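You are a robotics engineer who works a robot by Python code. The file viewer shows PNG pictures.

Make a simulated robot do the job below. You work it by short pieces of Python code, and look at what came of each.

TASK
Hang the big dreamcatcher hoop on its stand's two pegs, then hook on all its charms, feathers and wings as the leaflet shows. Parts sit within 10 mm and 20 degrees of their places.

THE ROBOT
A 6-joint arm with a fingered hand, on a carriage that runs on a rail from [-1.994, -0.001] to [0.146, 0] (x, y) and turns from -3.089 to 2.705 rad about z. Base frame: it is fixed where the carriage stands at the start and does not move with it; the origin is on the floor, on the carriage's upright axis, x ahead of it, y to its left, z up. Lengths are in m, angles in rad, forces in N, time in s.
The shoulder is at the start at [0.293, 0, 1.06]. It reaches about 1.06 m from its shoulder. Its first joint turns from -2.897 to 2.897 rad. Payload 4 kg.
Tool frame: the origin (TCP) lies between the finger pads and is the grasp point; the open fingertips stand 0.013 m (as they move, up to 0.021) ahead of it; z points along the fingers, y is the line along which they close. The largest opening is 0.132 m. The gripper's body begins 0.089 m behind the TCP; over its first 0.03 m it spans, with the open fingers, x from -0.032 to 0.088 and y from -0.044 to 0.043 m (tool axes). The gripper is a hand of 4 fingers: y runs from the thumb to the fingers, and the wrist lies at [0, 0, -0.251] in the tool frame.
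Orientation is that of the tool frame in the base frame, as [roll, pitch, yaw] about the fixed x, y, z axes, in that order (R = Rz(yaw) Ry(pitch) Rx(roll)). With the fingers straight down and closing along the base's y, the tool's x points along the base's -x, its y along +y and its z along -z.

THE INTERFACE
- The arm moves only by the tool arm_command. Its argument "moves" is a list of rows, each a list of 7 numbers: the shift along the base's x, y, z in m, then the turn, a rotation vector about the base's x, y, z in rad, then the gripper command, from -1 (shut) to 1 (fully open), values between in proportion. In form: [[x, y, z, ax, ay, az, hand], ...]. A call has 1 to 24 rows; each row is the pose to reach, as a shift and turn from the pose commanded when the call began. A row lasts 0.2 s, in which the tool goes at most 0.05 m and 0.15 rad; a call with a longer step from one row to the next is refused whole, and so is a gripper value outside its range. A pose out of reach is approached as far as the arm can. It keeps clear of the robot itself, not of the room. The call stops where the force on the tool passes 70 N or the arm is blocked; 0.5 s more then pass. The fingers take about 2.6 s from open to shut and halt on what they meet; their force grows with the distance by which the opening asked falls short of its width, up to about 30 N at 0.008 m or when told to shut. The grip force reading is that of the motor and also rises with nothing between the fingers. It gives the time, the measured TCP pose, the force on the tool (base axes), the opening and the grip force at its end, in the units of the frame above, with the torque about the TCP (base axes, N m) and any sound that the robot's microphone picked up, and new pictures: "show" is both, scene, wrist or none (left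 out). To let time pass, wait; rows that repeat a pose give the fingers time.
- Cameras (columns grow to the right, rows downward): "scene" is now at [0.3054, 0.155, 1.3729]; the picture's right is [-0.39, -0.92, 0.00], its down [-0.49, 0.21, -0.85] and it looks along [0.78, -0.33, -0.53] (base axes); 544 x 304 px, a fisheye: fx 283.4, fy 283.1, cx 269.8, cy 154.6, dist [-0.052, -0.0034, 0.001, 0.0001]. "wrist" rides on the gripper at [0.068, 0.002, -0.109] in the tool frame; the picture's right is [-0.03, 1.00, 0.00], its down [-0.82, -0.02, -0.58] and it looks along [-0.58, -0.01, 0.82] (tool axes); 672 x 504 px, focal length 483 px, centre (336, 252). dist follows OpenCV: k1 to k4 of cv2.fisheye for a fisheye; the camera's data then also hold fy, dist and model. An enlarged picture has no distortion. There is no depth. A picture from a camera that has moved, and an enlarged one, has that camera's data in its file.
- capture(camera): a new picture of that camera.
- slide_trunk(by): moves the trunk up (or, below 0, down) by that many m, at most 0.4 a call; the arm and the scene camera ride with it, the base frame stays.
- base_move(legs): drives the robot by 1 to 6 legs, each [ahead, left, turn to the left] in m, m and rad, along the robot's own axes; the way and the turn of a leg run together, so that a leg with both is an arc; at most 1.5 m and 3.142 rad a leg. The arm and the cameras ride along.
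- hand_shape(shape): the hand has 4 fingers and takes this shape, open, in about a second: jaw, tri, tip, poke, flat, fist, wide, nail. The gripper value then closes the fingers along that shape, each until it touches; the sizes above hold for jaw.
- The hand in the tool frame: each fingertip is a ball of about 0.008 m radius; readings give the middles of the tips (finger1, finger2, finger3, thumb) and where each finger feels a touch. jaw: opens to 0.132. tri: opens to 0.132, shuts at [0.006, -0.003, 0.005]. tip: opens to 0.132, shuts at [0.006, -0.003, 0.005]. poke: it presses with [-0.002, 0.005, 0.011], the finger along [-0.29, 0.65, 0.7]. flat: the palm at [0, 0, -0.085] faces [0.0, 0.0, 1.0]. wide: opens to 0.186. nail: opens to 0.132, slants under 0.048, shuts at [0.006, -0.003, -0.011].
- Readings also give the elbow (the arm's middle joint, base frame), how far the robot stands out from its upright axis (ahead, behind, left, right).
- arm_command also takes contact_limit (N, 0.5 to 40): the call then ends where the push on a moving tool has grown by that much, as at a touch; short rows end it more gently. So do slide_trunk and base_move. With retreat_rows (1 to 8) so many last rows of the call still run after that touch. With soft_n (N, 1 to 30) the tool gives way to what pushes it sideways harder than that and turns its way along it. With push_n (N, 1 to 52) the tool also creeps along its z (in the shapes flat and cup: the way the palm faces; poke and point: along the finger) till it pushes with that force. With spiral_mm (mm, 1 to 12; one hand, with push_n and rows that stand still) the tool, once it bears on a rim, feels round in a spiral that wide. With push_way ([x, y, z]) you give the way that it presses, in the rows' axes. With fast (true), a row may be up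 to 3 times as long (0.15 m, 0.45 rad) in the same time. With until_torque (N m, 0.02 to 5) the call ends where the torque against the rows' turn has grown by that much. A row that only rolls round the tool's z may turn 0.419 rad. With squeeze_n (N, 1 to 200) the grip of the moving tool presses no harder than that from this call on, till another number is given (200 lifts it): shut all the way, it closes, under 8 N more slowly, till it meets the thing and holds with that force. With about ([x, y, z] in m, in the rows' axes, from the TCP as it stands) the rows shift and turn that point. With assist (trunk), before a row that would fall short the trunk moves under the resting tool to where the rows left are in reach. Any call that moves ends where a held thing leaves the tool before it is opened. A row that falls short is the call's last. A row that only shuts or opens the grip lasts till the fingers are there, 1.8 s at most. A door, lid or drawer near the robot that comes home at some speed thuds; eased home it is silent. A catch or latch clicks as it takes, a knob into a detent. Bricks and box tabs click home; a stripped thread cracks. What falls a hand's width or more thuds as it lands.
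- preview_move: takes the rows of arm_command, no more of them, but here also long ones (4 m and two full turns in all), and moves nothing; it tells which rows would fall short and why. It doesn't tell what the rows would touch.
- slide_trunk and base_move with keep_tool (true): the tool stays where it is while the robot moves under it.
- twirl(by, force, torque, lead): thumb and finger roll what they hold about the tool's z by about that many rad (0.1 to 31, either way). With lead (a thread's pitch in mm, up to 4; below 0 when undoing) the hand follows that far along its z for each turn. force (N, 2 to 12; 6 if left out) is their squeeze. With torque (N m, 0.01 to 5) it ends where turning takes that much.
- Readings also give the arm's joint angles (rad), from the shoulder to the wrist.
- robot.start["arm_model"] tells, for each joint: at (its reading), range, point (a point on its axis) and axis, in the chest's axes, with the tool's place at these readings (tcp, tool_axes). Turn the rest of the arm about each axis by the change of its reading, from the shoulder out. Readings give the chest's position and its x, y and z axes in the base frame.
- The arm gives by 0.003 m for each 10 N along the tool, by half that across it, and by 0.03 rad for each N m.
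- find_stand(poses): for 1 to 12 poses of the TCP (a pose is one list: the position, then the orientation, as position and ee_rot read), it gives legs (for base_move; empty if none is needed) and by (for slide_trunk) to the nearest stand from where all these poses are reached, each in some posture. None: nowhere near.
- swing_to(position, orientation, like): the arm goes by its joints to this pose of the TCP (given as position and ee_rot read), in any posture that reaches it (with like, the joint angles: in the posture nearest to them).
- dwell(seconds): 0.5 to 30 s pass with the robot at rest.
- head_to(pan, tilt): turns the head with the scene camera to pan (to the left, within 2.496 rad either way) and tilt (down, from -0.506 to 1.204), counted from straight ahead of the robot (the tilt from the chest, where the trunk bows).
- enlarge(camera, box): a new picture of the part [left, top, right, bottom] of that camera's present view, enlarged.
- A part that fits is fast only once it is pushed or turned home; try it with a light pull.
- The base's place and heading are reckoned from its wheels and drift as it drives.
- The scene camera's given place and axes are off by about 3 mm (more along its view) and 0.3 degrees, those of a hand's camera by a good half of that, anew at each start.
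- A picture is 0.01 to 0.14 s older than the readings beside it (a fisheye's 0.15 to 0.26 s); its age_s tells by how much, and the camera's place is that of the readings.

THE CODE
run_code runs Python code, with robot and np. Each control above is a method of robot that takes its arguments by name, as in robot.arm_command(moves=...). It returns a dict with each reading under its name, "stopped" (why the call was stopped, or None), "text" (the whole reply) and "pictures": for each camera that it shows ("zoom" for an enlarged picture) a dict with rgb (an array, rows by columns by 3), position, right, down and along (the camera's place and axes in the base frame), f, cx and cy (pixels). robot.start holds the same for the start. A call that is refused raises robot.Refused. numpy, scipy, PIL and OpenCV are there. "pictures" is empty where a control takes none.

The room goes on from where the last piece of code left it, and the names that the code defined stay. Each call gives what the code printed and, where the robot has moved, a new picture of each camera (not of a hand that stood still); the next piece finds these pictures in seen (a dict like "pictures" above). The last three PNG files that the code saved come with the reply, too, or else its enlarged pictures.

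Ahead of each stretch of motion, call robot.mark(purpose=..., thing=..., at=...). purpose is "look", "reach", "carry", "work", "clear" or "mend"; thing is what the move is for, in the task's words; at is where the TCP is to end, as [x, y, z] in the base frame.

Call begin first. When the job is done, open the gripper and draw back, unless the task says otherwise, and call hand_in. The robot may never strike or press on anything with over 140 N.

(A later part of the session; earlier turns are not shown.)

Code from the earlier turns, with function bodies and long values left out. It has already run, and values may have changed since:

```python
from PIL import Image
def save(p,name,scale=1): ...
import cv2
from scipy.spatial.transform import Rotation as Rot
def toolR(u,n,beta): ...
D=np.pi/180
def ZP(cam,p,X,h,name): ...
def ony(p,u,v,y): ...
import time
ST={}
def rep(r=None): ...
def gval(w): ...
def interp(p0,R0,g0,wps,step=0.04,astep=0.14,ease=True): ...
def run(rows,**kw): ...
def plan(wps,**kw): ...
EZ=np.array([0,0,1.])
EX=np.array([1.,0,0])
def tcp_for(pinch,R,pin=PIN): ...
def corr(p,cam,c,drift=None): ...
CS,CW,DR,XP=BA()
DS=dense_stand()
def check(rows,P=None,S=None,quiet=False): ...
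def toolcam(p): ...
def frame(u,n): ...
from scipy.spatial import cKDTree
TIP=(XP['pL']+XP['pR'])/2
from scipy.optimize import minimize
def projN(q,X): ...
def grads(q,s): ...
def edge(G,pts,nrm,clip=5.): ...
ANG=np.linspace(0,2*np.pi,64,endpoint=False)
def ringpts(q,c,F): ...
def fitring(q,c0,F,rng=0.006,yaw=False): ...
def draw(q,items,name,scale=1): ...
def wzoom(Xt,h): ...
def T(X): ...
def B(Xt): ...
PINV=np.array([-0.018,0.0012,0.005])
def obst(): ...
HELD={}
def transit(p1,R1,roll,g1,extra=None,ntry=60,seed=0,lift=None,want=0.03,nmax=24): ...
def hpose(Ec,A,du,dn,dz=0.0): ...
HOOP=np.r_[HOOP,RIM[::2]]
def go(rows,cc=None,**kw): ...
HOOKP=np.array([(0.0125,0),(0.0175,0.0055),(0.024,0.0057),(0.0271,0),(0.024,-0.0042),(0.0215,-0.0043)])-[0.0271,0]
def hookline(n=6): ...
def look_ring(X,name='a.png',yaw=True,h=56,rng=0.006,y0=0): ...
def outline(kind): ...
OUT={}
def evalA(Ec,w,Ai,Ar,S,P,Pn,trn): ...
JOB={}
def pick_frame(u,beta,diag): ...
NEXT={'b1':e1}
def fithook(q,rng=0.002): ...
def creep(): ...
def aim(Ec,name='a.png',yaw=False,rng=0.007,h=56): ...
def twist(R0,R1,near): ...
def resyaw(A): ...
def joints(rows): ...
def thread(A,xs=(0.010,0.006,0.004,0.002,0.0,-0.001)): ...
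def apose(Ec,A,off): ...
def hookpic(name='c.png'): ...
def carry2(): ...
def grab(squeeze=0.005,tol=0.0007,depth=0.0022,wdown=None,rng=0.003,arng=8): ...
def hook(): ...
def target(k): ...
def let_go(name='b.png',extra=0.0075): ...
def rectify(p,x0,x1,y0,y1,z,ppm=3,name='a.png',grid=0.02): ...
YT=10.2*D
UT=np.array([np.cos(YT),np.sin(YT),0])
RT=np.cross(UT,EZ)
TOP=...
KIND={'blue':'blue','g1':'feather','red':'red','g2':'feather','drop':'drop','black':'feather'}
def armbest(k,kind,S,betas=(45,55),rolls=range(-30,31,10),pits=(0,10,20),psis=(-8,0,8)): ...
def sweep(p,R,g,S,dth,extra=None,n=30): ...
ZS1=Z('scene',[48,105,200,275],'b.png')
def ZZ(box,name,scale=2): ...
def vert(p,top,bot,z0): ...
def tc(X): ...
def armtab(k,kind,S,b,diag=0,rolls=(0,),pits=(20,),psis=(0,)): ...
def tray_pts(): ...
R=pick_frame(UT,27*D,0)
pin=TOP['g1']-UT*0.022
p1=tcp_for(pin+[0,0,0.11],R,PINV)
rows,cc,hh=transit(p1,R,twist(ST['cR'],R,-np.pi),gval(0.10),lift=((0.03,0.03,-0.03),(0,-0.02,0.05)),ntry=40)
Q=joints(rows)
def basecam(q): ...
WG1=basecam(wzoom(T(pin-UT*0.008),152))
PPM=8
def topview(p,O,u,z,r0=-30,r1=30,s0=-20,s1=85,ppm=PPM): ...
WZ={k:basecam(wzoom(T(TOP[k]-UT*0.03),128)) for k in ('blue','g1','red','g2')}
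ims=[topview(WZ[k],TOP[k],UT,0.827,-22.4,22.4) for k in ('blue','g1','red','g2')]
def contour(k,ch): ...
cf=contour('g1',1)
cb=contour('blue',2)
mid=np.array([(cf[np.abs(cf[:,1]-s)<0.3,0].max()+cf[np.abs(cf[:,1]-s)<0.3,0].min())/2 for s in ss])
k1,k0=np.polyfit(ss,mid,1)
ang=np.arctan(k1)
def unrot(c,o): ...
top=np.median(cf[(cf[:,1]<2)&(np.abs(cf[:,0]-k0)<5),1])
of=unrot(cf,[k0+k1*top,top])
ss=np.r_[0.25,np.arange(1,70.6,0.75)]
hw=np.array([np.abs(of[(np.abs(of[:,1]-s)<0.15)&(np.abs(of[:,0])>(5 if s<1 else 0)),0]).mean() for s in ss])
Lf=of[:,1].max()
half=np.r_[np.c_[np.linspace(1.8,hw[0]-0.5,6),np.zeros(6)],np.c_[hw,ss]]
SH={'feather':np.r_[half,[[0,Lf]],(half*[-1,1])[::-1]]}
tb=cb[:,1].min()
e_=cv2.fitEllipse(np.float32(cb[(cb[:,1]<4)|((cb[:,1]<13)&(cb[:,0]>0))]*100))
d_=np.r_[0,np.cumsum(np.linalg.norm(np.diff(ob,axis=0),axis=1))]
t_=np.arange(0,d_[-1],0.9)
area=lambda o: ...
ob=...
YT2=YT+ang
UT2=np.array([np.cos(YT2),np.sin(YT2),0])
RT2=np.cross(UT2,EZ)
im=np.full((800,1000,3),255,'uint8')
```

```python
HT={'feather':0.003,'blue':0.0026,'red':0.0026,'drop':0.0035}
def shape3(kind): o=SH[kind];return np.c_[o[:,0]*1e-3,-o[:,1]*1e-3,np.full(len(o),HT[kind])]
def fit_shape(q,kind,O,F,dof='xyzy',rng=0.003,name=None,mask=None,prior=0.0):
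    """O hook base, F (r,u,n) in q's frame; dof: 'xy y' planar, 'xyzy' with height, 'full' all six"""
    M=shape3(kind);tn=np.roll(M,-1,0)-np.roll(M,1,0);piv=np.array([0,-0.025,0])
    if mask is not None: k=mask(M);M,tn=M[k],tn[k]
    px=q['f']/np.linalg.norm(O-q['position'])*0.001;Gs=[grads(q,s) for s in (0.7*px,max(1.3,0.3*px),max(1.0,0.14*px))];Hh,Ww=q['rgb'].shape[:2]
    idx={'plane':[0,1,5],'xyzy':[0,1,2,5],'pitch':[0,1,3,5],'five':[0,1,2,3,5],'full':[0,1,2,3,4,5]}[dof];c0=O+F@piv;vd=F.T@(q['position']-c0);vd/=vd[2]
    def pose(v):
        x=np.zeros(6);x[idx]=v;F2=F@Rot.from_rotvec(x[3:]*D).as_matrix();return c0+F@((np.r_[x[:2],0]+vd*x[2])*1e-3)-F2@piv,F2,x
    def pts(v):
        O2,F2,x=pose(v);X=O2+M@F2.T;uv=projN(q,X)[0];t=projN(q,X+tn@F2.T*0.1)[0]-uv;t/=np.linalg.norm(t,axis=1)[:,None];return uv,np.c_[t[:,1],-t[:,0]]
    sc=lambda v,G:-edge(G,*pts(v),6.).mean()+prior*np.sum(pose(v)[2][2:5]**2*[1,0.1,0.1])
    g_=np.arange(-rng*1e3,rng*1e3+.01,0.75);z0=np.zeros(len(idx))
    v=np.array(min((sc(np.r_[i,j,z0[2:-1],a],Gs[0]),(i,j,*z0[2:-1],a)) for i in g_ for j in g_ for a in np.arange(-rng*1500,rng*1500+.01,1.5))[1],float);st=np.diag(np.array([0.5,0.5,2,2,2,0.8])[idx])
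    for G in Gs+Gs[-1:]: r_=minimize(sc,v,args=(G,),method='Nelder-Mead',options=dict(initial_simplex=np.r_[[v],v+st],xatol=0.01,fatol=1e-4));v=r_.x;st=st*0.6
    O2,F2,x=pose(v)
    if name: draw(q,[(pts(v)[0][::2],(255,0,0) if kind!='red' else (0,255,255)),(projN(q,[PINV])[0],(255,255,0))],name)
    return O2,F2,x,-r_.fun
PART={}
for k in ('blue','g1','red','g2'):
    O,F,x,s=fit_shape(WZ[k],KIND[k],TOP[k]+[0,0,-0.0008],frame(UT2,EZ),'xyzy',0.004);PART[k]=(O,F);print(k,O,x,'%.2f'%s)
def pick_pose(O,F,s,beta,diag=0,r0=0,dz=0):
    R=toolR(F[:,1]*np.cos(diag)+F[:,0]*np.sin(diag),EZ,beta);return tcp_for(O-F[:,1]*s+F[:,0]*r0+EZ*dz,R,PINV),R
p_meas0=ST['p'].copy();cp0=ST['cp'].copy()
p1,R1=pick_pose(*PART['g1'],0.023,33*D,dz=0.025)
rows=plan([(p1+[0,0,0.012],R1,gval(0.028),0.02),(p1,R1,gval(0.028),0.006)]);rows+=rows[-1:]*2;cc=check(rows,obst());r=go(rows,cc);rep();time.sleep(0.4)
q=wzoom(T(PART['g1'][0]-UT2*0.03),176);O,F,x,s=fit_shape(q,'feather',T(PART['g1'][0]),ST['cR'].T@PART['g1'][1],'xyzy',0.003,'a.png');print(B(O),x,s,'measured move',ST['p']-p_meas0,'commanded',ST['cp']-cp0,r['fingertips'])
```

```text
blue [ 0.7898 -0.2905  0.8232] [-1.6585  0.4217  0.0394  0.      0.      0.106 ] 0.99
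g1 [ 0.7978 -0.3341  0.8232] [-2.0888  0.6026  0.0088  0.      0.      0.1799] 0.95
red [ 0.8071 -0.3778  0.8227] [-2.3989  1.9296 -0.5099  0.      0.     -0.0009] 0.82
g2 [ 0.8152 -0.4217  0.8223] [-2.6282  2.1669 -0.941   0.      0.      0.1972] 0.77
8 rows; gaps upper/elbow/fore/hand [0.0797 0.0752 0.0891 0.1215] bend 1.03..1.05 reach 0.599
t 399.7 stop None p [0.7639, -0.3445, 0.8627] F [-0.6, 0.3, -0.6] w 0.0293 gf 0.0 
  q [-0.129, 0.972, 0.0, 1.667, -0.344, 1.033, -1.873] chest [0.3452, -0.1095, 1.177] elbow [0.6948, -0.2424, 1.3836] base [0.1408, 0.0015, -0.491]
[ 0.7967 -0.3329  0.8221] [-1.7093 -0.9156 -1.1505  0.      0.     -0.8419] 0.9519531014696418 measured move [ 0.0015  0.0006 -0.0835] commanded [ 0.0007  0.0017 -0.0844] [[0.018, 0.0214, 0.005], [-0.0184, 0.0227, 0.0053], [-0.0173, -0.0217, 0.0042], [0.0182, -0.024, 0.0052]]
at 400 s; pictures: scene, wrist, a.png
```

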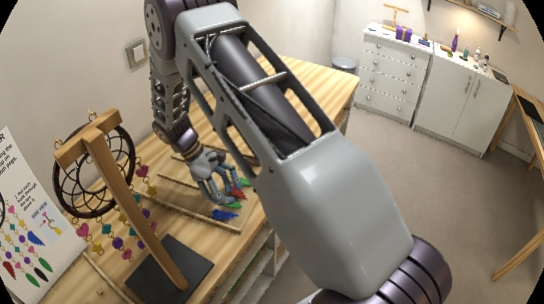

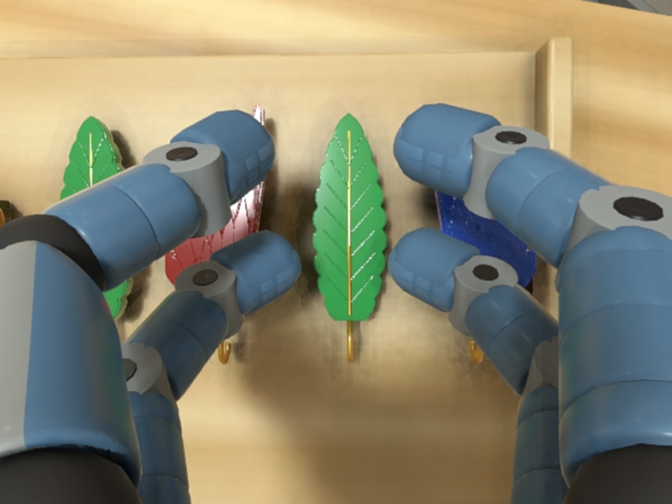

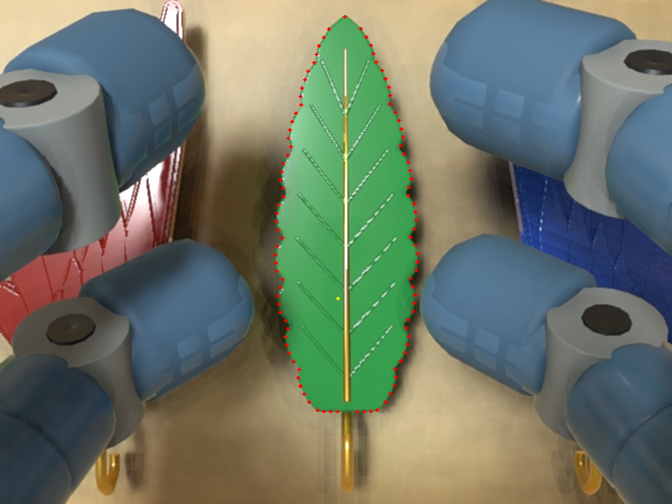

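```python
def see_shape(k,name=None,rng=0.002,dof='xyzy'):
    time.sleep(0.4);O0,F0=PART[k];q=wzoom(T(O0-F0[:,1]*0.03),176);O,F,x,s=fit_shape(q,KIND[k],T(O0),ST['cR'].T@F0,dof,rng,name)
    PART[k]=(B(O),ST['cR']@F);print(k,'at',B(O),'change (r,u,n,.,.,yaw)',x.round(1),'score %.2f'%s,'| pinch in part (r,s,n)',(F.T@(PINV-O)*[1e3,-1e3,1e3]).round(1));return q,s
PART['g1']=(B(O),ST['cR']@F);g=ST['g']
p1,R1=pick_pose(*PART['g1'],0.0235,33*D,dz=0.0003)
r=run([(p1+[0,0,d_],R1,g) for d_ in (0.019,0.013,0.009,0.008,0.008)]);rep();print(r.get('touch'))
q,s=see_shape('g1','a.png')
```

```text
t 400.8 stop None p [0.7626, -0.341, 0.8445] F [0.2, 0.2, 0.3] w 0.0276 gf 0.0 
  q [-0.131, 1.007, 0.0, 1.656, -0.337, 1.014, -1.854] chest [0.3452, -0.1095, 1.177] elbow [0.7023, -0.2427, 1.3682] base [0.1408, 0.0015, -0.491]
None
g1 at [ 0.796  -0.3348  0.8219] change (r,u,n,.,.,yaw) [ 1.8 -1.1 -0.1  0.   0.   0.2] score 0.92 | pinch in part (r,s,n) [-1.8 22.4  8.4]
at 401 s; pictures: scene, wrist, a.png
```

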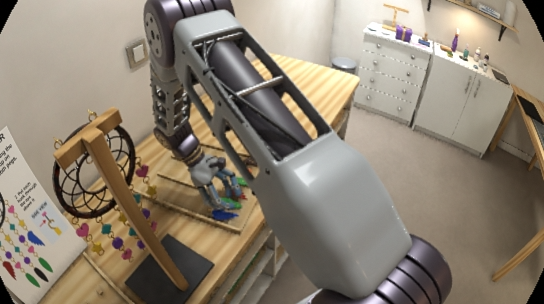

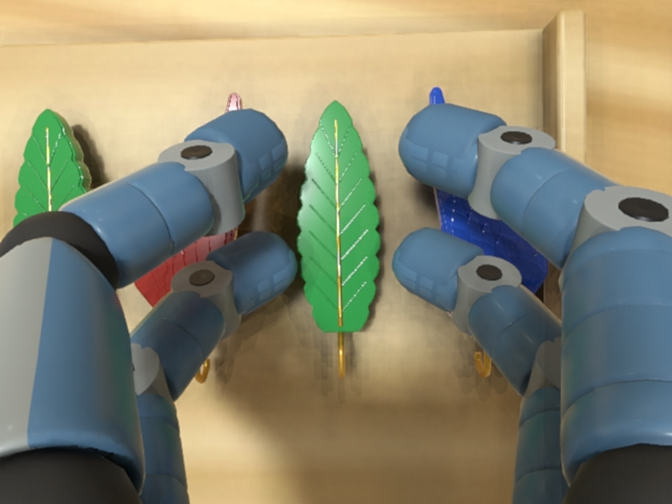

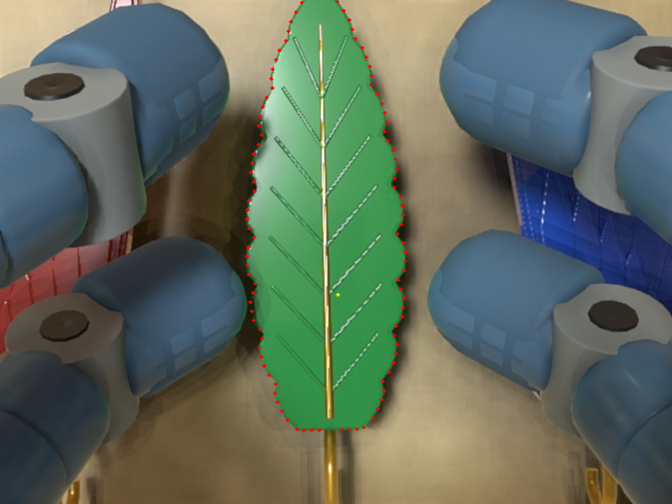

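```python
print((ST['p']-ST['cp'])@RT2,r['fingertips'])
p1,R1=pick_pose(*PART['g1'],0.0235,33*D,dz=0.0003)
r=run([(p1+[0,0,d_],R1,g) for d_ in (0.007,0.0055,0.005,0.005)]);rep();print(r.get('touch'),(ST['p']-ST['cp'])@RT2,r['fingertips'])
q,s=see_shape('g1','a.png')
```

```text
0.0005688220224880595 [[0.0173, 0.0217, 0.0048], [-0.0184, 0.0227, 0.0053], [-0.0173, -0.0217, 0.0042], [0.018, -0.022, 0.0045]]
t 401.7 stop None p [0.7605, -0.3429, 0.8413] F [-0.9, 0.4, -1.0] w 0.0276 gf 0.0 
  q [-0.127, 1.012, 0.0, 1.658, -0.34, 1.005, -1.852] chest [0.3452, -0.1095, 1.177] elbow [0.7039, -0.247, 1.3694] base [0.1408, 0.0015, -0.491]
None 0.0002246347319187301 [[0.0173, 0.0217, 0.0048], [-0.0184, 0.0227, 0.0053], [-0.0173, -0.0217, 0.0042], [0.018, -0.022, 0.0045]]
g1 at [ 0.7968 -0.3349  0.8225] change (r,u,n,.,.,yaw) [0.3 0.9 0.5 0.  0.  0.2] score 0.95 | pinch in part (r,s,n) [-0.3 24.4  4.8]
at 402 s; pictures: scene, wrist, a.png
```

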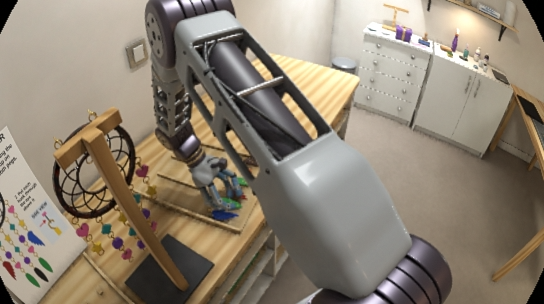

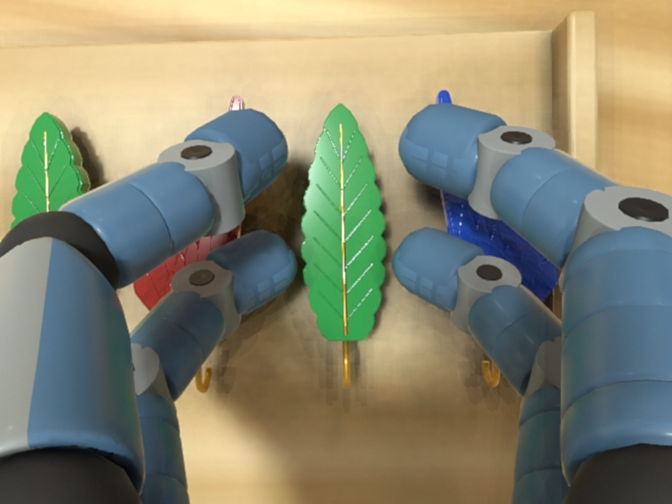

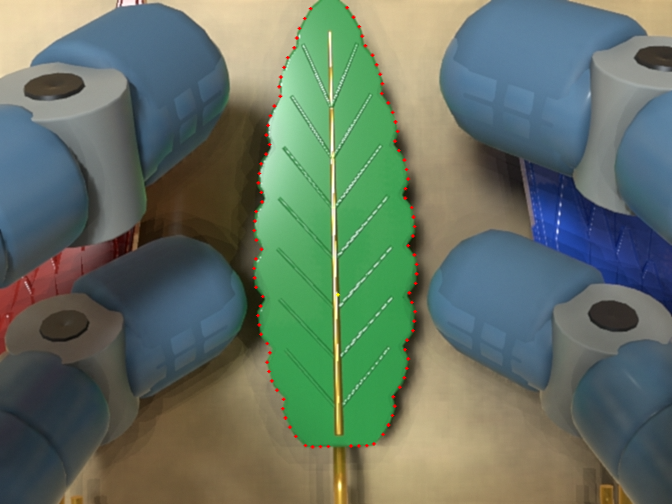

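```python
APX=0.0141
def cloud(kind):
    o=outline(kind);h=0.004 if kind in ('heart','circle','diamond','star') else 0.003;P=[np.c_[o*s,np.full(len(o),n)] for n in (-h,h) for s in ((1,0.6) if h==0.004 else (1,))];P=[p-[0,0.0271,0] for p in P]
    hk=np.concatenate([np.linspace(a,b,3) for a,b in zip(HOOKP[:-1],HOOKP[1:])]);P.append(np.c_[np.zeros(len(hk)),hk[:,0],hk[:,1]*1.18])
    if kind in ('heart','circle','diamond','star'): P.append(np.c_[0.0075*np.cos(ANG[::4]),-0.0468+0.0075*np.sin(ANG[::4]),np.zeros(16)])
    return np.concatenate(P)
def sethold2(kind,O,F,w=None):
    HELD.update(kind=kind,F=F,apex=O+F[:,1]*APX,O=O);HELD['cloud']=HELD['apex']+cloud(kind)[::2]@F.T;HELD['pts']=np.c_[HELD['cloud'][::3],np.full(len(HELD['cloud'][::3]),0.002)]
    if w: HELD['w']=w
def nomhold2(kind,s,beta,diag=0,r0=0,w=None):
    F=toolR([np.sin(diag),np.cos(diag),0],[0,0,1],beta).T;sethold2(kind,PINV+F@np.array([-r0,s,0]),F,w)
def plan_carry(p0,R0,A,lift,roll=np.pi,ntry=80,nmax=24):
    JOB['Ar']=JOB['Ai']=np.array(A,float)*D;keep=ST['cp'],ST['cR'],ST['g'];ST['cp'],ST['cR'],ST['g']=p0,R0,gval(HELD['w'])
    try: p1,R1=hpose(JOB['Ec'],JOB['Ai'],0.003,0.018);rows,cc,hh=transit(p1,R1,twist(R0,R1,roll),ST['g'],HELD['pts'],lift=lift,ntry=ntry,nmax=nmax);JOB['from']=(p0,R0)
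    finally: ST['cp'],ST['cR'],ST['g']=keep
    JOB['rows']=rows;return rows,cc,hh
target('b2');print(JOB['Ec']);nomhold2('feather',0.0235,33*D,w=0.0245);P=obst()
Pn=P[np.linalg.norm(P-JOB['Ec'],axis=1)<0.2];trn=cKDTree(Pn)
for A_ in ((-15,27,30),(-12,27,30),(-13,24,32),(-12,22,36),(-13,27,36),(-10,25,35),(-14,28,24)):
    A=np.array(A_)*D;print(A_,'res yaw %.1f'%resyaw(A_),np.round(evalA(JOB['Ec'],0.0245,A,A,ST['S'],P,Pn,trn),4),'thread',(thread(A,xs=(0.008,0.004,0.002,0.001,0,-0.001,-0.003))[:,3].min()*1e3).round(1))
```

```text
[ 0.792  -0.1113  0.9546]
(-15, 27, 30) res yaw -7.6 [0.0245 0.0094 0.0074 1.2319] thread 1.0
(-12, 27, 30) res yaw -4.6 [0.0205 0.0075 0.0073 1.2465] thread 1.0
(-13, 24, 32) res yaw -6.0 [0.0188 0.0065 0.0074 1.3093] thread 1.1
(-12, 22, 36) res yaw -4.8 [0.0156 0.0039 0.0075 1.3725] thread 1.1
(-13, 27, 36) res yaw -4.1 [0.0237 0.0053 0.0075 1.2719] thread 1.0
(-10, 25, 35) res yaw -2.0 [0.0161 0.0037 0.0075 1.3201] thread 1.1
(-14, 28, 24) res yaw -7.9 [0.0216 0.0117 0.0073 1.1935] thread 1.0
at 402 s; pictures: none, as the robot has not moved
```

```python
zs_=corr(ZS1,0,CS)
EYES={'b5':[0.792,0.016,1.1465],'b4':[0.792,-0.022,1.108],'b1':[0.793,-0.148,1.1475],'h4':NEXT['b4'],'s5':NEXT['b5'],'s1':NEXT['b1'],'h2':NEXT['b2']}
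im=dict(zs_);im['rgb']=cv2.resize(np.asarray(zs_['rgb']).astype('uint8'),None,fx=2,fy=2,interpolation=cv2.INTER_CUBIC);im['f']*=2;im['cx']*=2;im['cy']*=2
draw(im,[(projN(im,DS)[0],(0,255,0)),(np.concatenate([projN(im,np.array(e)+0.0065*np.c_[0*ANG,np.cos(ANG),np.sin(ANG)][::4])[0] for e in EYES.values()]),(255,0,0))],'a.png')
p1,R1=pick_pose(*PART['g1'],0.0235,33*D,dz=0.0003)
rows,cc,hh=plan_carry(p1+[0,0,0.025],R1,(-14,27,30),lift=((0.02,0,0.08),(0.08,-0.06,0.0)),ntry=100,nmax=30);Q=joints(rows);print(Q[[0,len(Q)//2,-1]])
```

```text
22 rows; arm gaps [0.0429 0.0427 0.0266 0.0606] bend 1.04..1.23 reach 0.635 hand gap mid 0.021 ends 0.047 0.012 via [[0.05, 0.17, 0.05], [-0.01, -0.19, -0.05]]
[[-0.132   0.9689  0.      1.6639 -0.3083  1.0414 -1.7436  0.    ]
 [-0.2391  0.9616  0.      1.544   0.0446  1.1989 -0.2903  0.    ]
 [-0.3474  0.9187  0.      1.5762  0.3518  1.228   1.0859  0.    ]]
at 402 s; pictures: a.png
```

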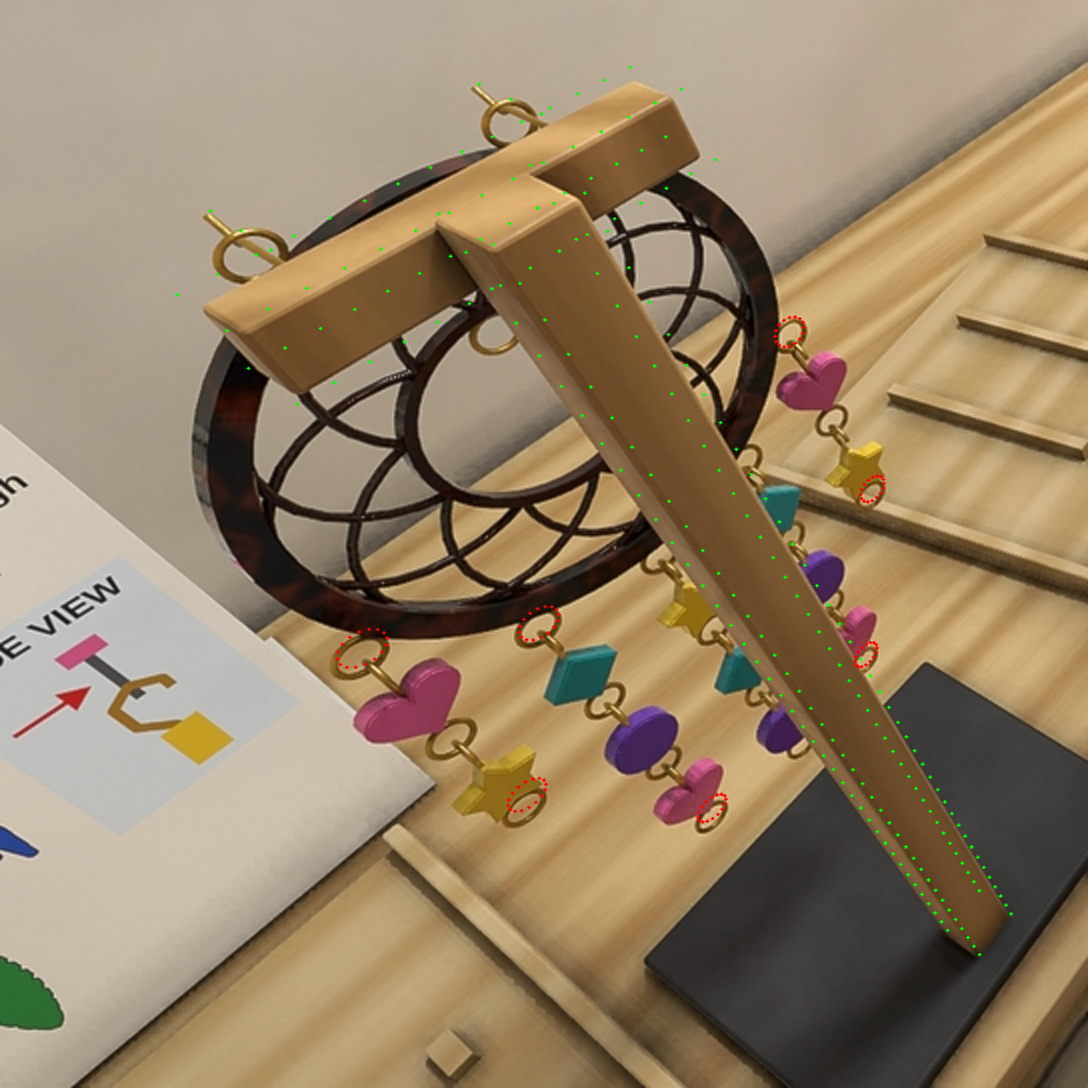

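```python
print(TIP,ony(zs_,477/2,90/2,-0.0997),ony(zs_,208/2,215/2,-0.030),HOOP[:,2].max(),HOOP[:,0].min(),HOOP[:,0].max())
DS=np.r_[DS,[[0.802,-0.030,1.294],[0.802,-0.0997,1.294]]];Pst=np.concatenate([DS,HOOP[::3]]);print(check(JOB['rows'],obst()).min(0))
HELD['name']='green feather'
p1,R1=pick_pose(*PART['g1'],0.0242,33*D,dz=0.0);g=ST['g']
r=run([(p1+[0,0,d_],R1,g) for d_ in (0.003,0.0015,0.001,0.001)]);rep();print(r.get('touch'),r['fingertips'])
q,s=see_shape('g1','a.png')
```

```text
[ 0.7962 -0.0648  1.2884] [ 0.8005 -0.0997  1.2855] [ 0.8036 -0.03    1.2845] 1.274998833934109 0.784 0.796
22 rows; gaps upper/elbow/fore/hand [0.0429 0.0427 0.0266 0.0606] bend 1.04..1.23 reach 0.635
[0.0429 0.0427 0.0266 0.0606 1.0414 0.599 ]
t 402.6 stop None p [0.76, -0.3432, 0.8362] F [0.3, -0.6, 1.2] w 0.0272 gf 0.1 
  q [-0.127, 1.019, 0.0, 1.658, -0.347, 0.998, -1.854] chest [0.3452, -0.1095, 1.177] elbow [0.7022, -0.2455, 1.3641] base [0.1408, 0.0015, -0.491]
[None, [-0.0224, 0.0311, 0.006], None, None] [[0.0173, 0.0217, 0.0048], [-0.0184, 0.0227, 0.0053], [-0.0173, -0.0217, 0.0042], [0.018, -0.022, 0.0045]]
g1 at [ 0.7978 -0.3346  0.8227] change (r,u,n,.,.,yaw) [-0.2  1.   0.2  0.   0.  -0.3] score 0.94 | pinch in part (r,s,n) [ 0.2 25.2  0.8]
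at 403 s; pictures: scene, wrist, a.png
```

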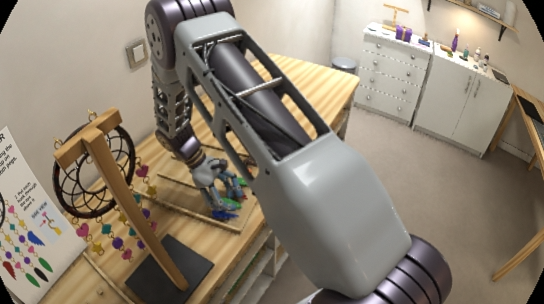

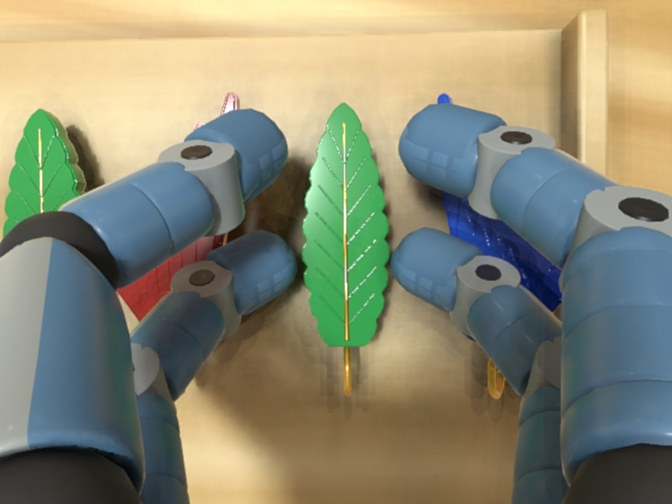

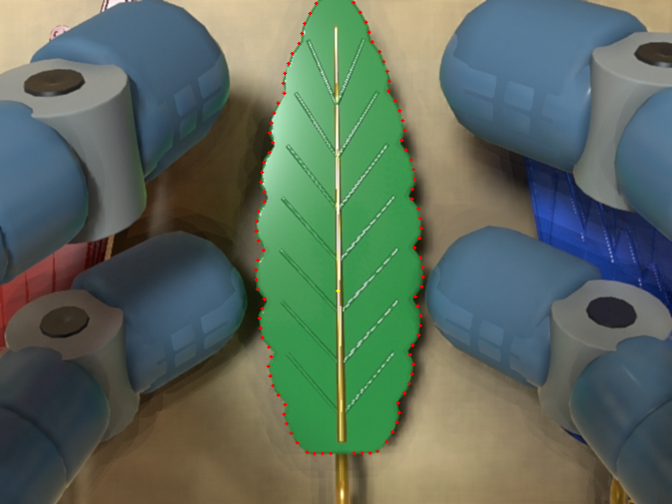

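```python
pg=ST['cp'].copy();w=0.0248
r=run([(pg,R1,gval(w-0.0058))]*3,squeeze_n=5);print(r.get('touch'),r['fingertips'],r['gripper_force'],r['text'].split('\n')[-1])
t=r.get('touch');assert t and t[1] and t[2]
q,s=see_shape('g1','b.png');O0,F0=T(PART['g1'][0]),ST['cR'].T@PART['g1'][1]
robot.mark(purpose='carry',thing='green feather',at=list(map(float,JOB['Ec']+[0.03,0,-0.04])))
r=run([(pg+[0,0,d_],R1,ST['g']) for d_ in (0.003,0.009,0.017,0.025,0.025)]);print(r.get('touch'))
def track(name=None,dof='five',rng=0.0015):
    O,F=HELD['O'],HELD['F'];q=wzoom(O-F[:,1]*0.03,192);O2,F2,x,s=fit_shape(q,HELD['kind'],O,F,dof,rng,name,prior=0.0005)
    print('held: change',x.round(1),'score %.2f'%s,'| pinch (r,s,n)',(F2.T@(PINV-O2)*[1e3,-1e3,1e3]).round(1),'beta %.1f'%(np.arccos(-F2[2,2])/D))
    if s>0.55: sethold2(HELD['kind'],O2,F2)
    return x,s
sethold2('feather',O0,F0,0.0248);track('a.png');
qh=wzoom(HELD['apex']-HELD['F'][:,1]*0.006,56);draw(qh,[(projN(qh,hookline(3))[0],(0,0,255))],'c.png',0.7)
```

```text
[None, [-0.0196, 0.0181, 0.0049], [-0.0184, -0.0128, 0.006], None] [[0.0181, 0.0164, 0.0049], [-0.0178, 0.0196, 0.0061], [-0.0176, -0.0182, 0.0066], [0.0181, -0.0165, 0.005]] 0.1 head pan, tilt: [-0.55, 0.75]
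g1 at [ 0.7973 -0.3358  0.8227] change (r,u,n,.,.,yaw) [ 0.5 -0.7 -0.   0.   0.  -1.3] score 0.87 | pinch in part (r,s,n) [-0.3 24.5  0.8]
[None, [-0.019, 0.0133, 0.0056], [-0.0182, -0.0119, 0.0061], None]
held: change [-0.3  0.3  0.1  1.1  0.  -0.4] score 0.87 | pinch (r,s,n) [ 0.  24.8  0.6] beta 34.1
at 406 s; pictures: scene, wrist, b.png, a.png, c.png
```

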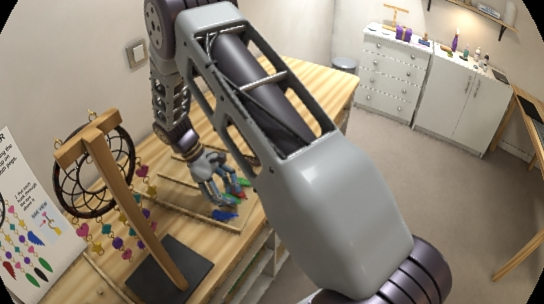

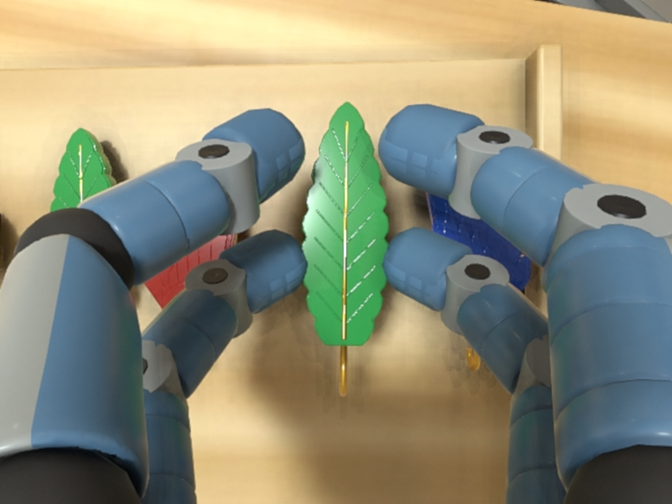

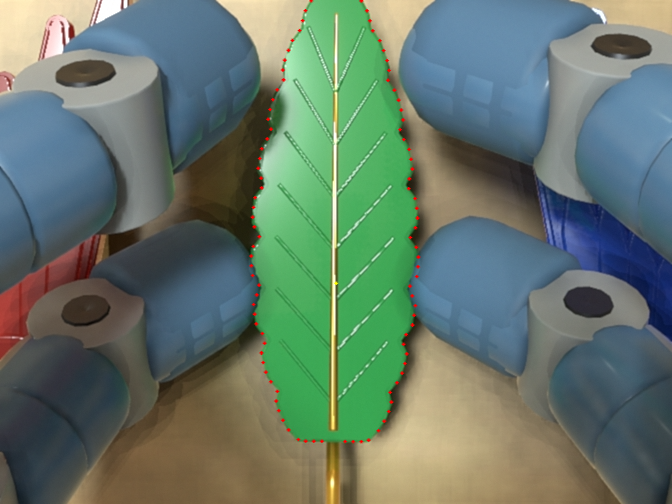

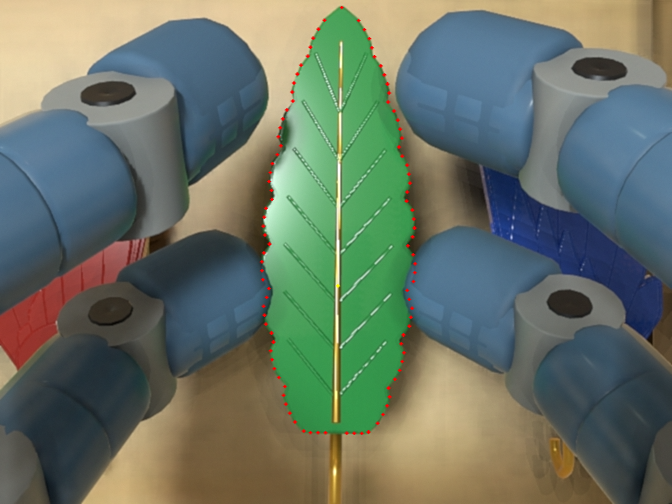

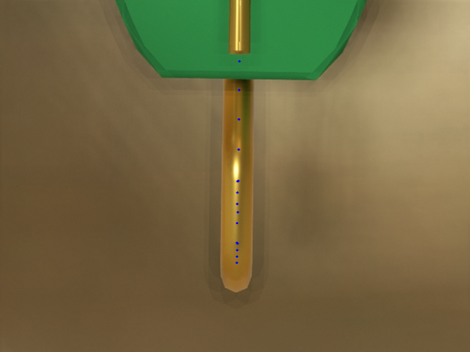

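```python
APX=0.0151;sethold2('feather',HELD['O'],HELD['F'])
creep_charm=creep
def creep():
    if HELD['kind'] in ('heart','circle','diamond','star'): return creep_charm()
    a0=HELD['apex'].copy();track();HELD['dn']=(HELD['apex']-a0)@HELD['F'][:,2];return (HELD['apex']-a0)@HELD['F'][:,1]*1e3
carry2()
```

```text
t 410.7 stop None p [0.8481, -0.1013, 0.9256] F [0.3, 0.1, -0.7] w 0.0186 gf 0.1 
  q [-0.337, 0.913, 0.0, 1.59, 0.374, 1.211, 1.042] chest [0.3452, -0.1094, 1.177] elbow [0.7026, -0.1654, 1.4045] base [0.1408, 0.0015, -0.491]
[None, [-0.0178, 0.0131, 0.0051], [-0.0179, -0.013, 0.007], None]
held: change [ 0.2  0.2  0.1 -0.1  0.  -0.2] score 0.83 | pinch (r,s,n) [-0.2 24.9  0.6] beta 34.0
hook shift 0.2 0.2 -0.0 eye [ 0.7952 -0.1082  0.9526] vs exp [ 0.0032  0.0031 -0.002 ] scores 0.88 1.22 | apex-eye (r,u,n) [-0.0054  0.0005  0.0148]
at 411 s; pictures: scene, wrist, b.png
```

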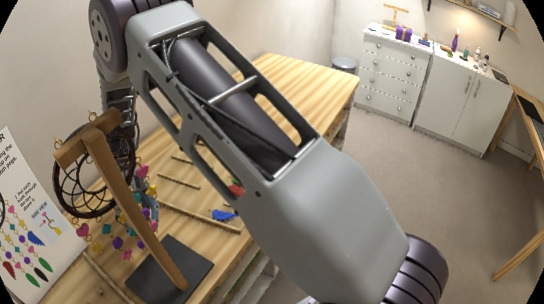

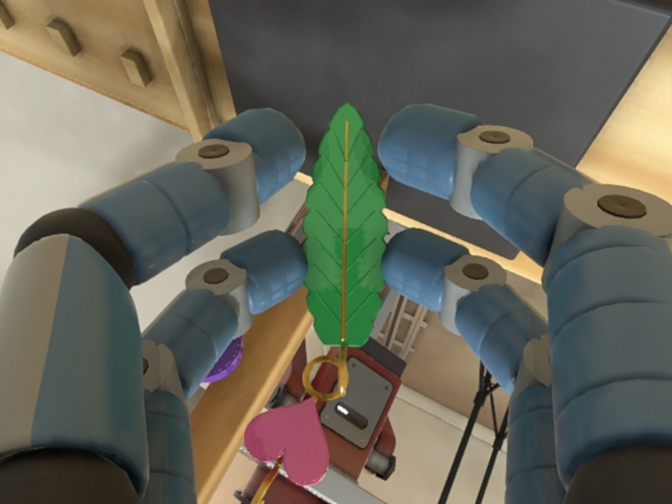

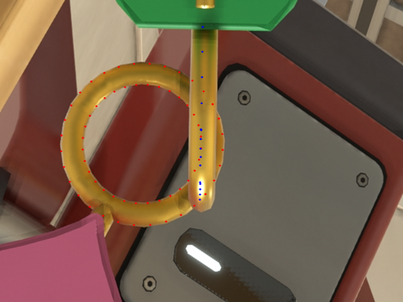

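```python
def hook3():
    assert JOB['s'][0]>0.65 and JOB['s'][1]>0.8 and abs(JOB['E'][0]-0.792)<0.009,'unsure aim'
    A=JOB['Ai'];g=ST['g'];E_=JOB['E'];deep=-0.0015-0.004*np.sin(A[1]);W=thread(A,xs=(0.008,0.003,0.0005,deep))[:,:3]
    rr=plan([(*apose(E_,A,W[0]+[0.003,0,0.0005]),g,0.004),(*apose(E_,A,W[0]),g,0.004)]);run(rr+rr[-1:])
    q,E_=aim(E_,'b.png',rng=0.003);JOB['E1']=JOB['E']=E_;assert JOB['s'][0]>0.65 and JOB['s'][1]>0.8,'unsure aim'
    rr=plan([(*apose(E_,A,w_),g,0.003) for w_ in W[1:]]);rr.append(rr[-1]);rr+=interp(*rr[-1],[(*apose(E_,A,[deep+0.0003,0,-0.002]),g,0.003)]);rr.append(rr[-1])
    r=run(rr);q,JOB['E']=aim(E_,'c.png',rng=0.003);return abs(JOB['E'][0]-E_[0])<0.003
print(hook3())
```

```text
held: change [-0.4  0.1  0.2 -0.   0.   0.4] score 0.83 | pinch (r,s,n) [ 0.2 25.   0.4] beta 34.0
hook shift 0.1 0.1 0.2 eye [ 0.7949 -0.1091  0.9529] vs exp [-0.0003 -0.0009  0.0003] scores 0.93 1.30 | apex-eye (r,u,n) [-0.0002 -0.001   0.0091]
held: change [ 0.6 -0.3 -0.3 -0.4  0.  -0.1] score 0.82 | pinch (r,s,n) [-0.4 24.8  0.7] beta 33.6
hook shift 0.2 -0.2 -0.6 eye [ 0.7896 -0.1085  0.9533] vs exp [-0.0053  0.0006  0.0004] scores 0.81 1.30 | apex-eye (r,u,n) [-0.0008 -0.003   0.0005]
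False
at 414 s; pictures: scene, wrist, b.png, c.png
```

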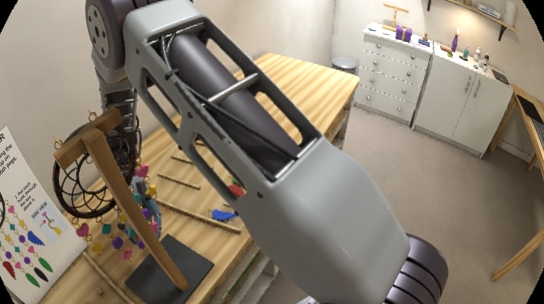

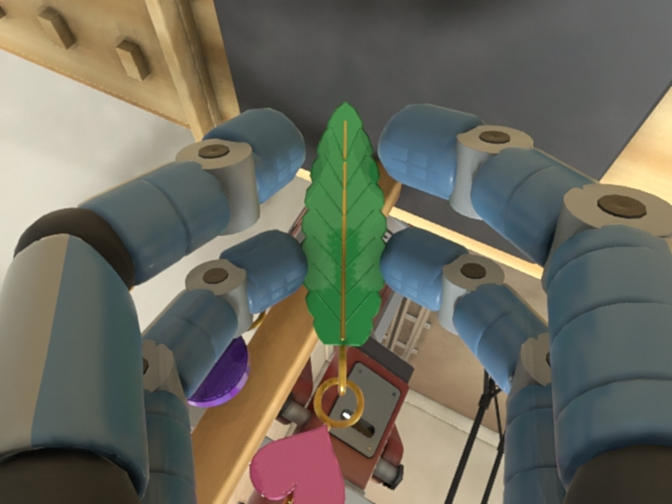

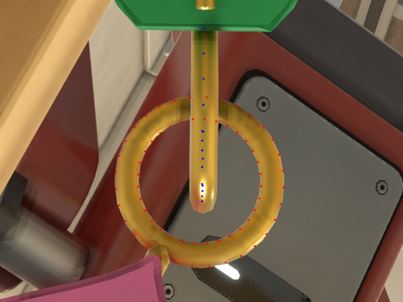

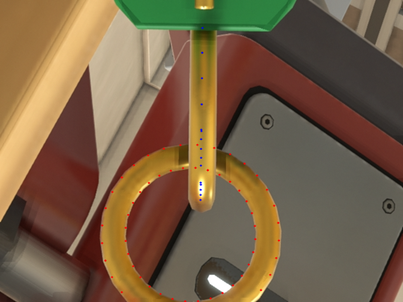

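```python
q,E_=aim(JOB['E'],'c.png',rng=0.004,h=56);print(JOB['E1'])
s=robot.capture(camera='scene')['pictures']['scene'];z_=ZP('scene',s,E_,24,'a.png');save(z_,'a.png',2)
look_ring(JOB['E1']+[0,0,0.051],None,yaw=False,rng=0.006)
```

```text
held: change [ 0.  -0.  -0.   0.2  0.   0. ] score 0.81 | pinch (r,s,n) [-0.4 24.8  0.7] beta 33.8
hook shift 0.1 -0.0 0.1 eye [ 0.7896 -0.1085  0.9533] vs exp [ 0. -0.  0.] scores 0.80 1.30 | apex-eye (r,u,n) [-0.0008 -0.003   0.0006]
[ 0.7949 -0.1091  0.9529]
ring [ 0.7945 -0.1174  1.0058] vs [-0.0004 -0.0083  0.0018] yaw 0 score 0.00
at 414 s; pictures: c.png, a.png
```

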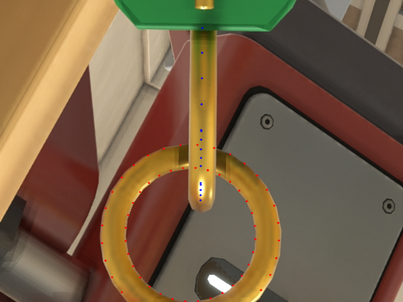

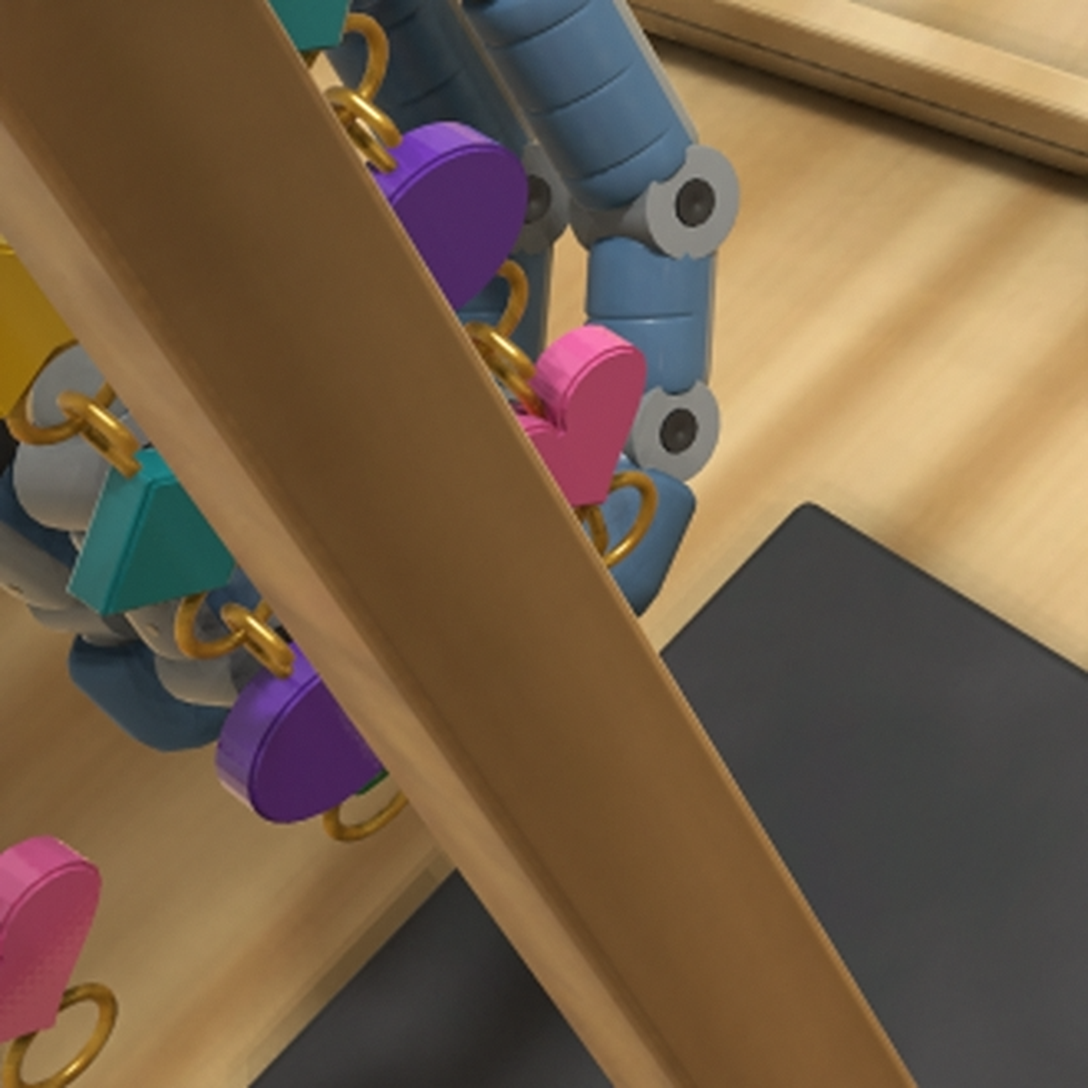

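```python
def big(z_,k=2):
    im=dict(corr(z_,0,CS));im['rgb']=cv2.resize(np.asarray(z_['rgb']).astype('uint8'),None,fx=k,fy=k,interpolation=cv2.INTER_CUBIC);im['f']*=k;im['cx']*=k;im['cy']*=k;return im
im=big(z_,6);hk=np.array([B(x) for x in hookline(5)]);rg=E_+0.0065*np.c_[0*ANG,np.cos(ANG),np.sin(ANG)][::2]
uvr=projN(im,rg)[0];c_=fitring(corr(z_,0,CS),E_,frame(EZ,EX),0.004);print(c_[0]-E_,c_[2])
sh=projN(im,[c_[0]])[0][0]-projN(im,[E_])[0][0]
o=np.ascontiguousarray(im['rgb']).copy()
for uv,col in ((uvr+sh,(255,0,0)),(projN(im,hk)[0]+sh,(0,0,255))):
    for p_ in uv: cv2.circle(o,(int(p_[0]),int(p_[1])),3,col,-1)
c0=(projN(im,[E_])[0][0]+sh).astype(int);Image.fromarray(np.concatenate([a[c0[1]-280:c0[1]+280,c0[0]-280:c0[0]+280] for a in (im['rgb'],o)],1)).save('a.png')
```

```text
[ 0.0603 -0.0233 -0.09  ] 0.8400529777775725
at 414 s; pictures: a.png
```

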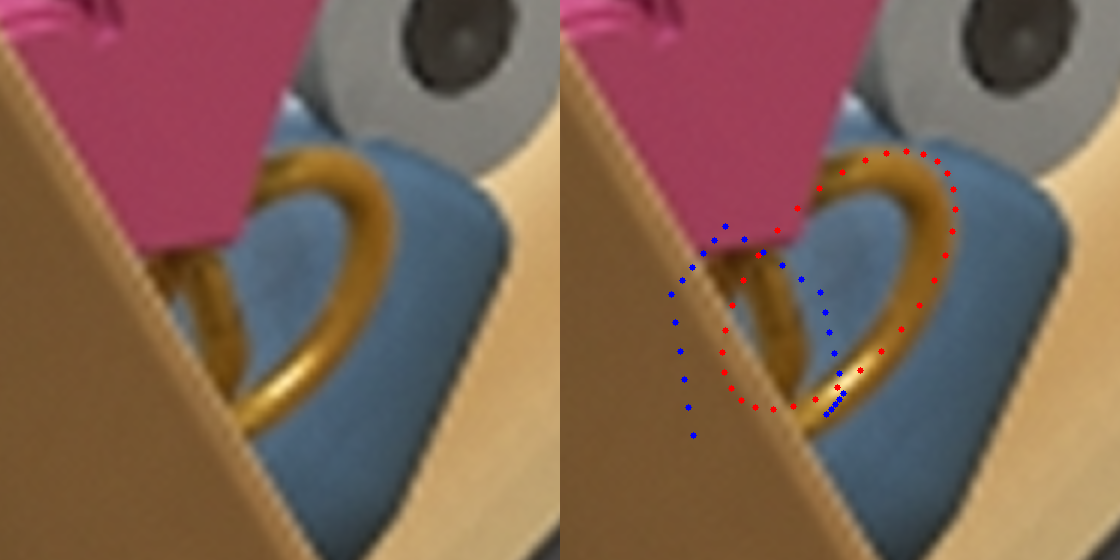

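```python
BIAS=0.0028
def aim(Ec,name='a.png',yaw=False,rng=0.007,h=56):
    time.sleep(0.4);du=creep();q=wzoom(HELD['apex']-HELD['F'][:,1]*0.004,h);Fw=ST['cR'].T@frame(EZ,EX);hs=fithook(q)
    c0=T(Ec);v=c0-q['position'];v/=np.linalg.norm(v);c,F2,s=fitring(q,c0-v*BIAS,Fw,rng,yaw);E_=B(c+v*BIAS);Fh=ST['cR']@HELD['F'];JOB['s']=(s,hs[1]+0.35);JOB['d']=Fh.T@(B(HELD['apex'])-E_)
    print('hook shift %.1f %.1f %.1f'%(hs[0],du,HELD.get('dn',0)*1e3),'eye',E_,'vs exp',(E_-Ec).round(4),'scores %.2f %.2f'%JOB['s'],'| apex-eye (r,u,n)',JOB['d'].round(4))
    if name: draw(q,[(ringpts(q,c,F2)[0][::2],(255,0,0)),(projN(q,hookline(3))[0],(0,0,255))],name,0.6)
    return q,E_
v=JOB['E1']-B(q['position']);v/=np.linalg.norm(v);E1=JOB['E1']+v*BIAS;print(v,E1);A=JOB['Ai'];g=ST['g']
W=thread(A,xs=(0.003,0.0005,-0.002,-0.0038));print(W*1e3)
robot.mark(purpose='mend',thing='green feather',at=list(map(float,apose(E1,A,[-0.002,0,-0.004])[0])))
rr=plan([(*apose(E1,A,W[1,:3]+[0,0,0.0005]),g,0.003)]);rr+=rr[-1:]*2;run(rr)
q,E_=aim(E1,'c.png',rng=0.004)
```

```text
[-0.9781  0.0835 -0.1908] [ 0.7922 -0.1089  0.9524]
[[ 3.     -1.8321  3.7018  1.823 ]
 [ 0.5    -1.5882  3.2071  0.9637]
 [-2.     -1.1603  2.3179  1.7735]
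 [-3.8    -0.4378  0.9314  3.085 ]]
held: change [ 0.1  0.2  0.2  0.   0.  -0.6] score 0.82 | pinch (r,s,n) [-0.5 24.9  0.5] beta 33.8
hook shift 0.2 0.2 0.2 eye [ 0.7926 -0.1091  0.9534] vs exp [ 0.0004 -0.0002  0.001 ] scores 0.93 1.29 | apex-eye (r,u,n) [0.0005 0.0027 0.0018]
at 415 s; pictures: scene, wrist, c.png
```

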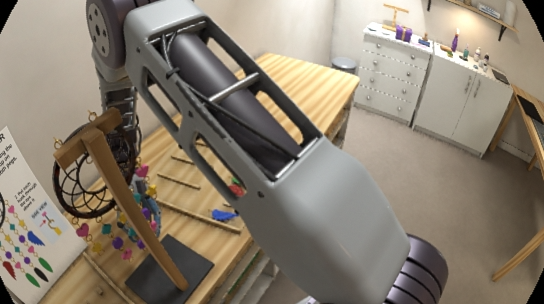

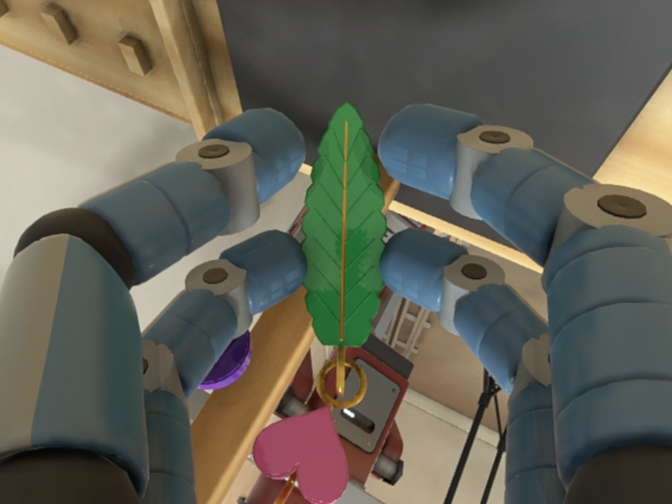

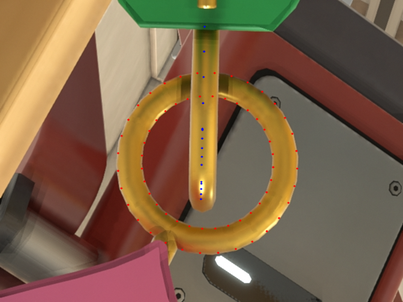

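```python
rr=plan([(*apose(E_,A,[-0.002,-0.0012,0.0026]),g,0.003),(*apose(E_,A,[-0.0047,-0.0008,0.0018]),g,0.003)]);rr.append(rr[-1]);rr+=interp(*rr[-1],[(*apose(E_,A,[-0.004,0,-0.0022]),g,0.0025)]);rr.append(rr[-1])
run(rr);q,JOB['E']=aim(E_,'c.png',rng=0.003)
s=robot.capture(camera='scene')['pictures']['scene'];z_=ZP('scene',s,E_,24,'a.png');im=big(z_,5);c0=projN(im,[E_])[0][0].astype(int);Image.fromarray(im['rgb'][c0[1]-280:c0[1]+280,c0[0]-280:c0[0]+280]).save('a.png')
```

```text
held: change [-0.3  0.   0.2 -0.1  0.   0.4] score 0.81 | pinch (r,s,n) [-0.2 25.   0.3] beta 33.7
hook shift 0.1 0.0 0.1 eye [ 0.7918 -0.1094  0.9529] vs exp [-0.0008 -0.0004 -0.0005] scores 0.89 1.31 | apex-eye (r,u,n) [-0.0011  0.0002 -0.0035]
at 416 s; pictures: scene, wrist, c.png, a.png
```

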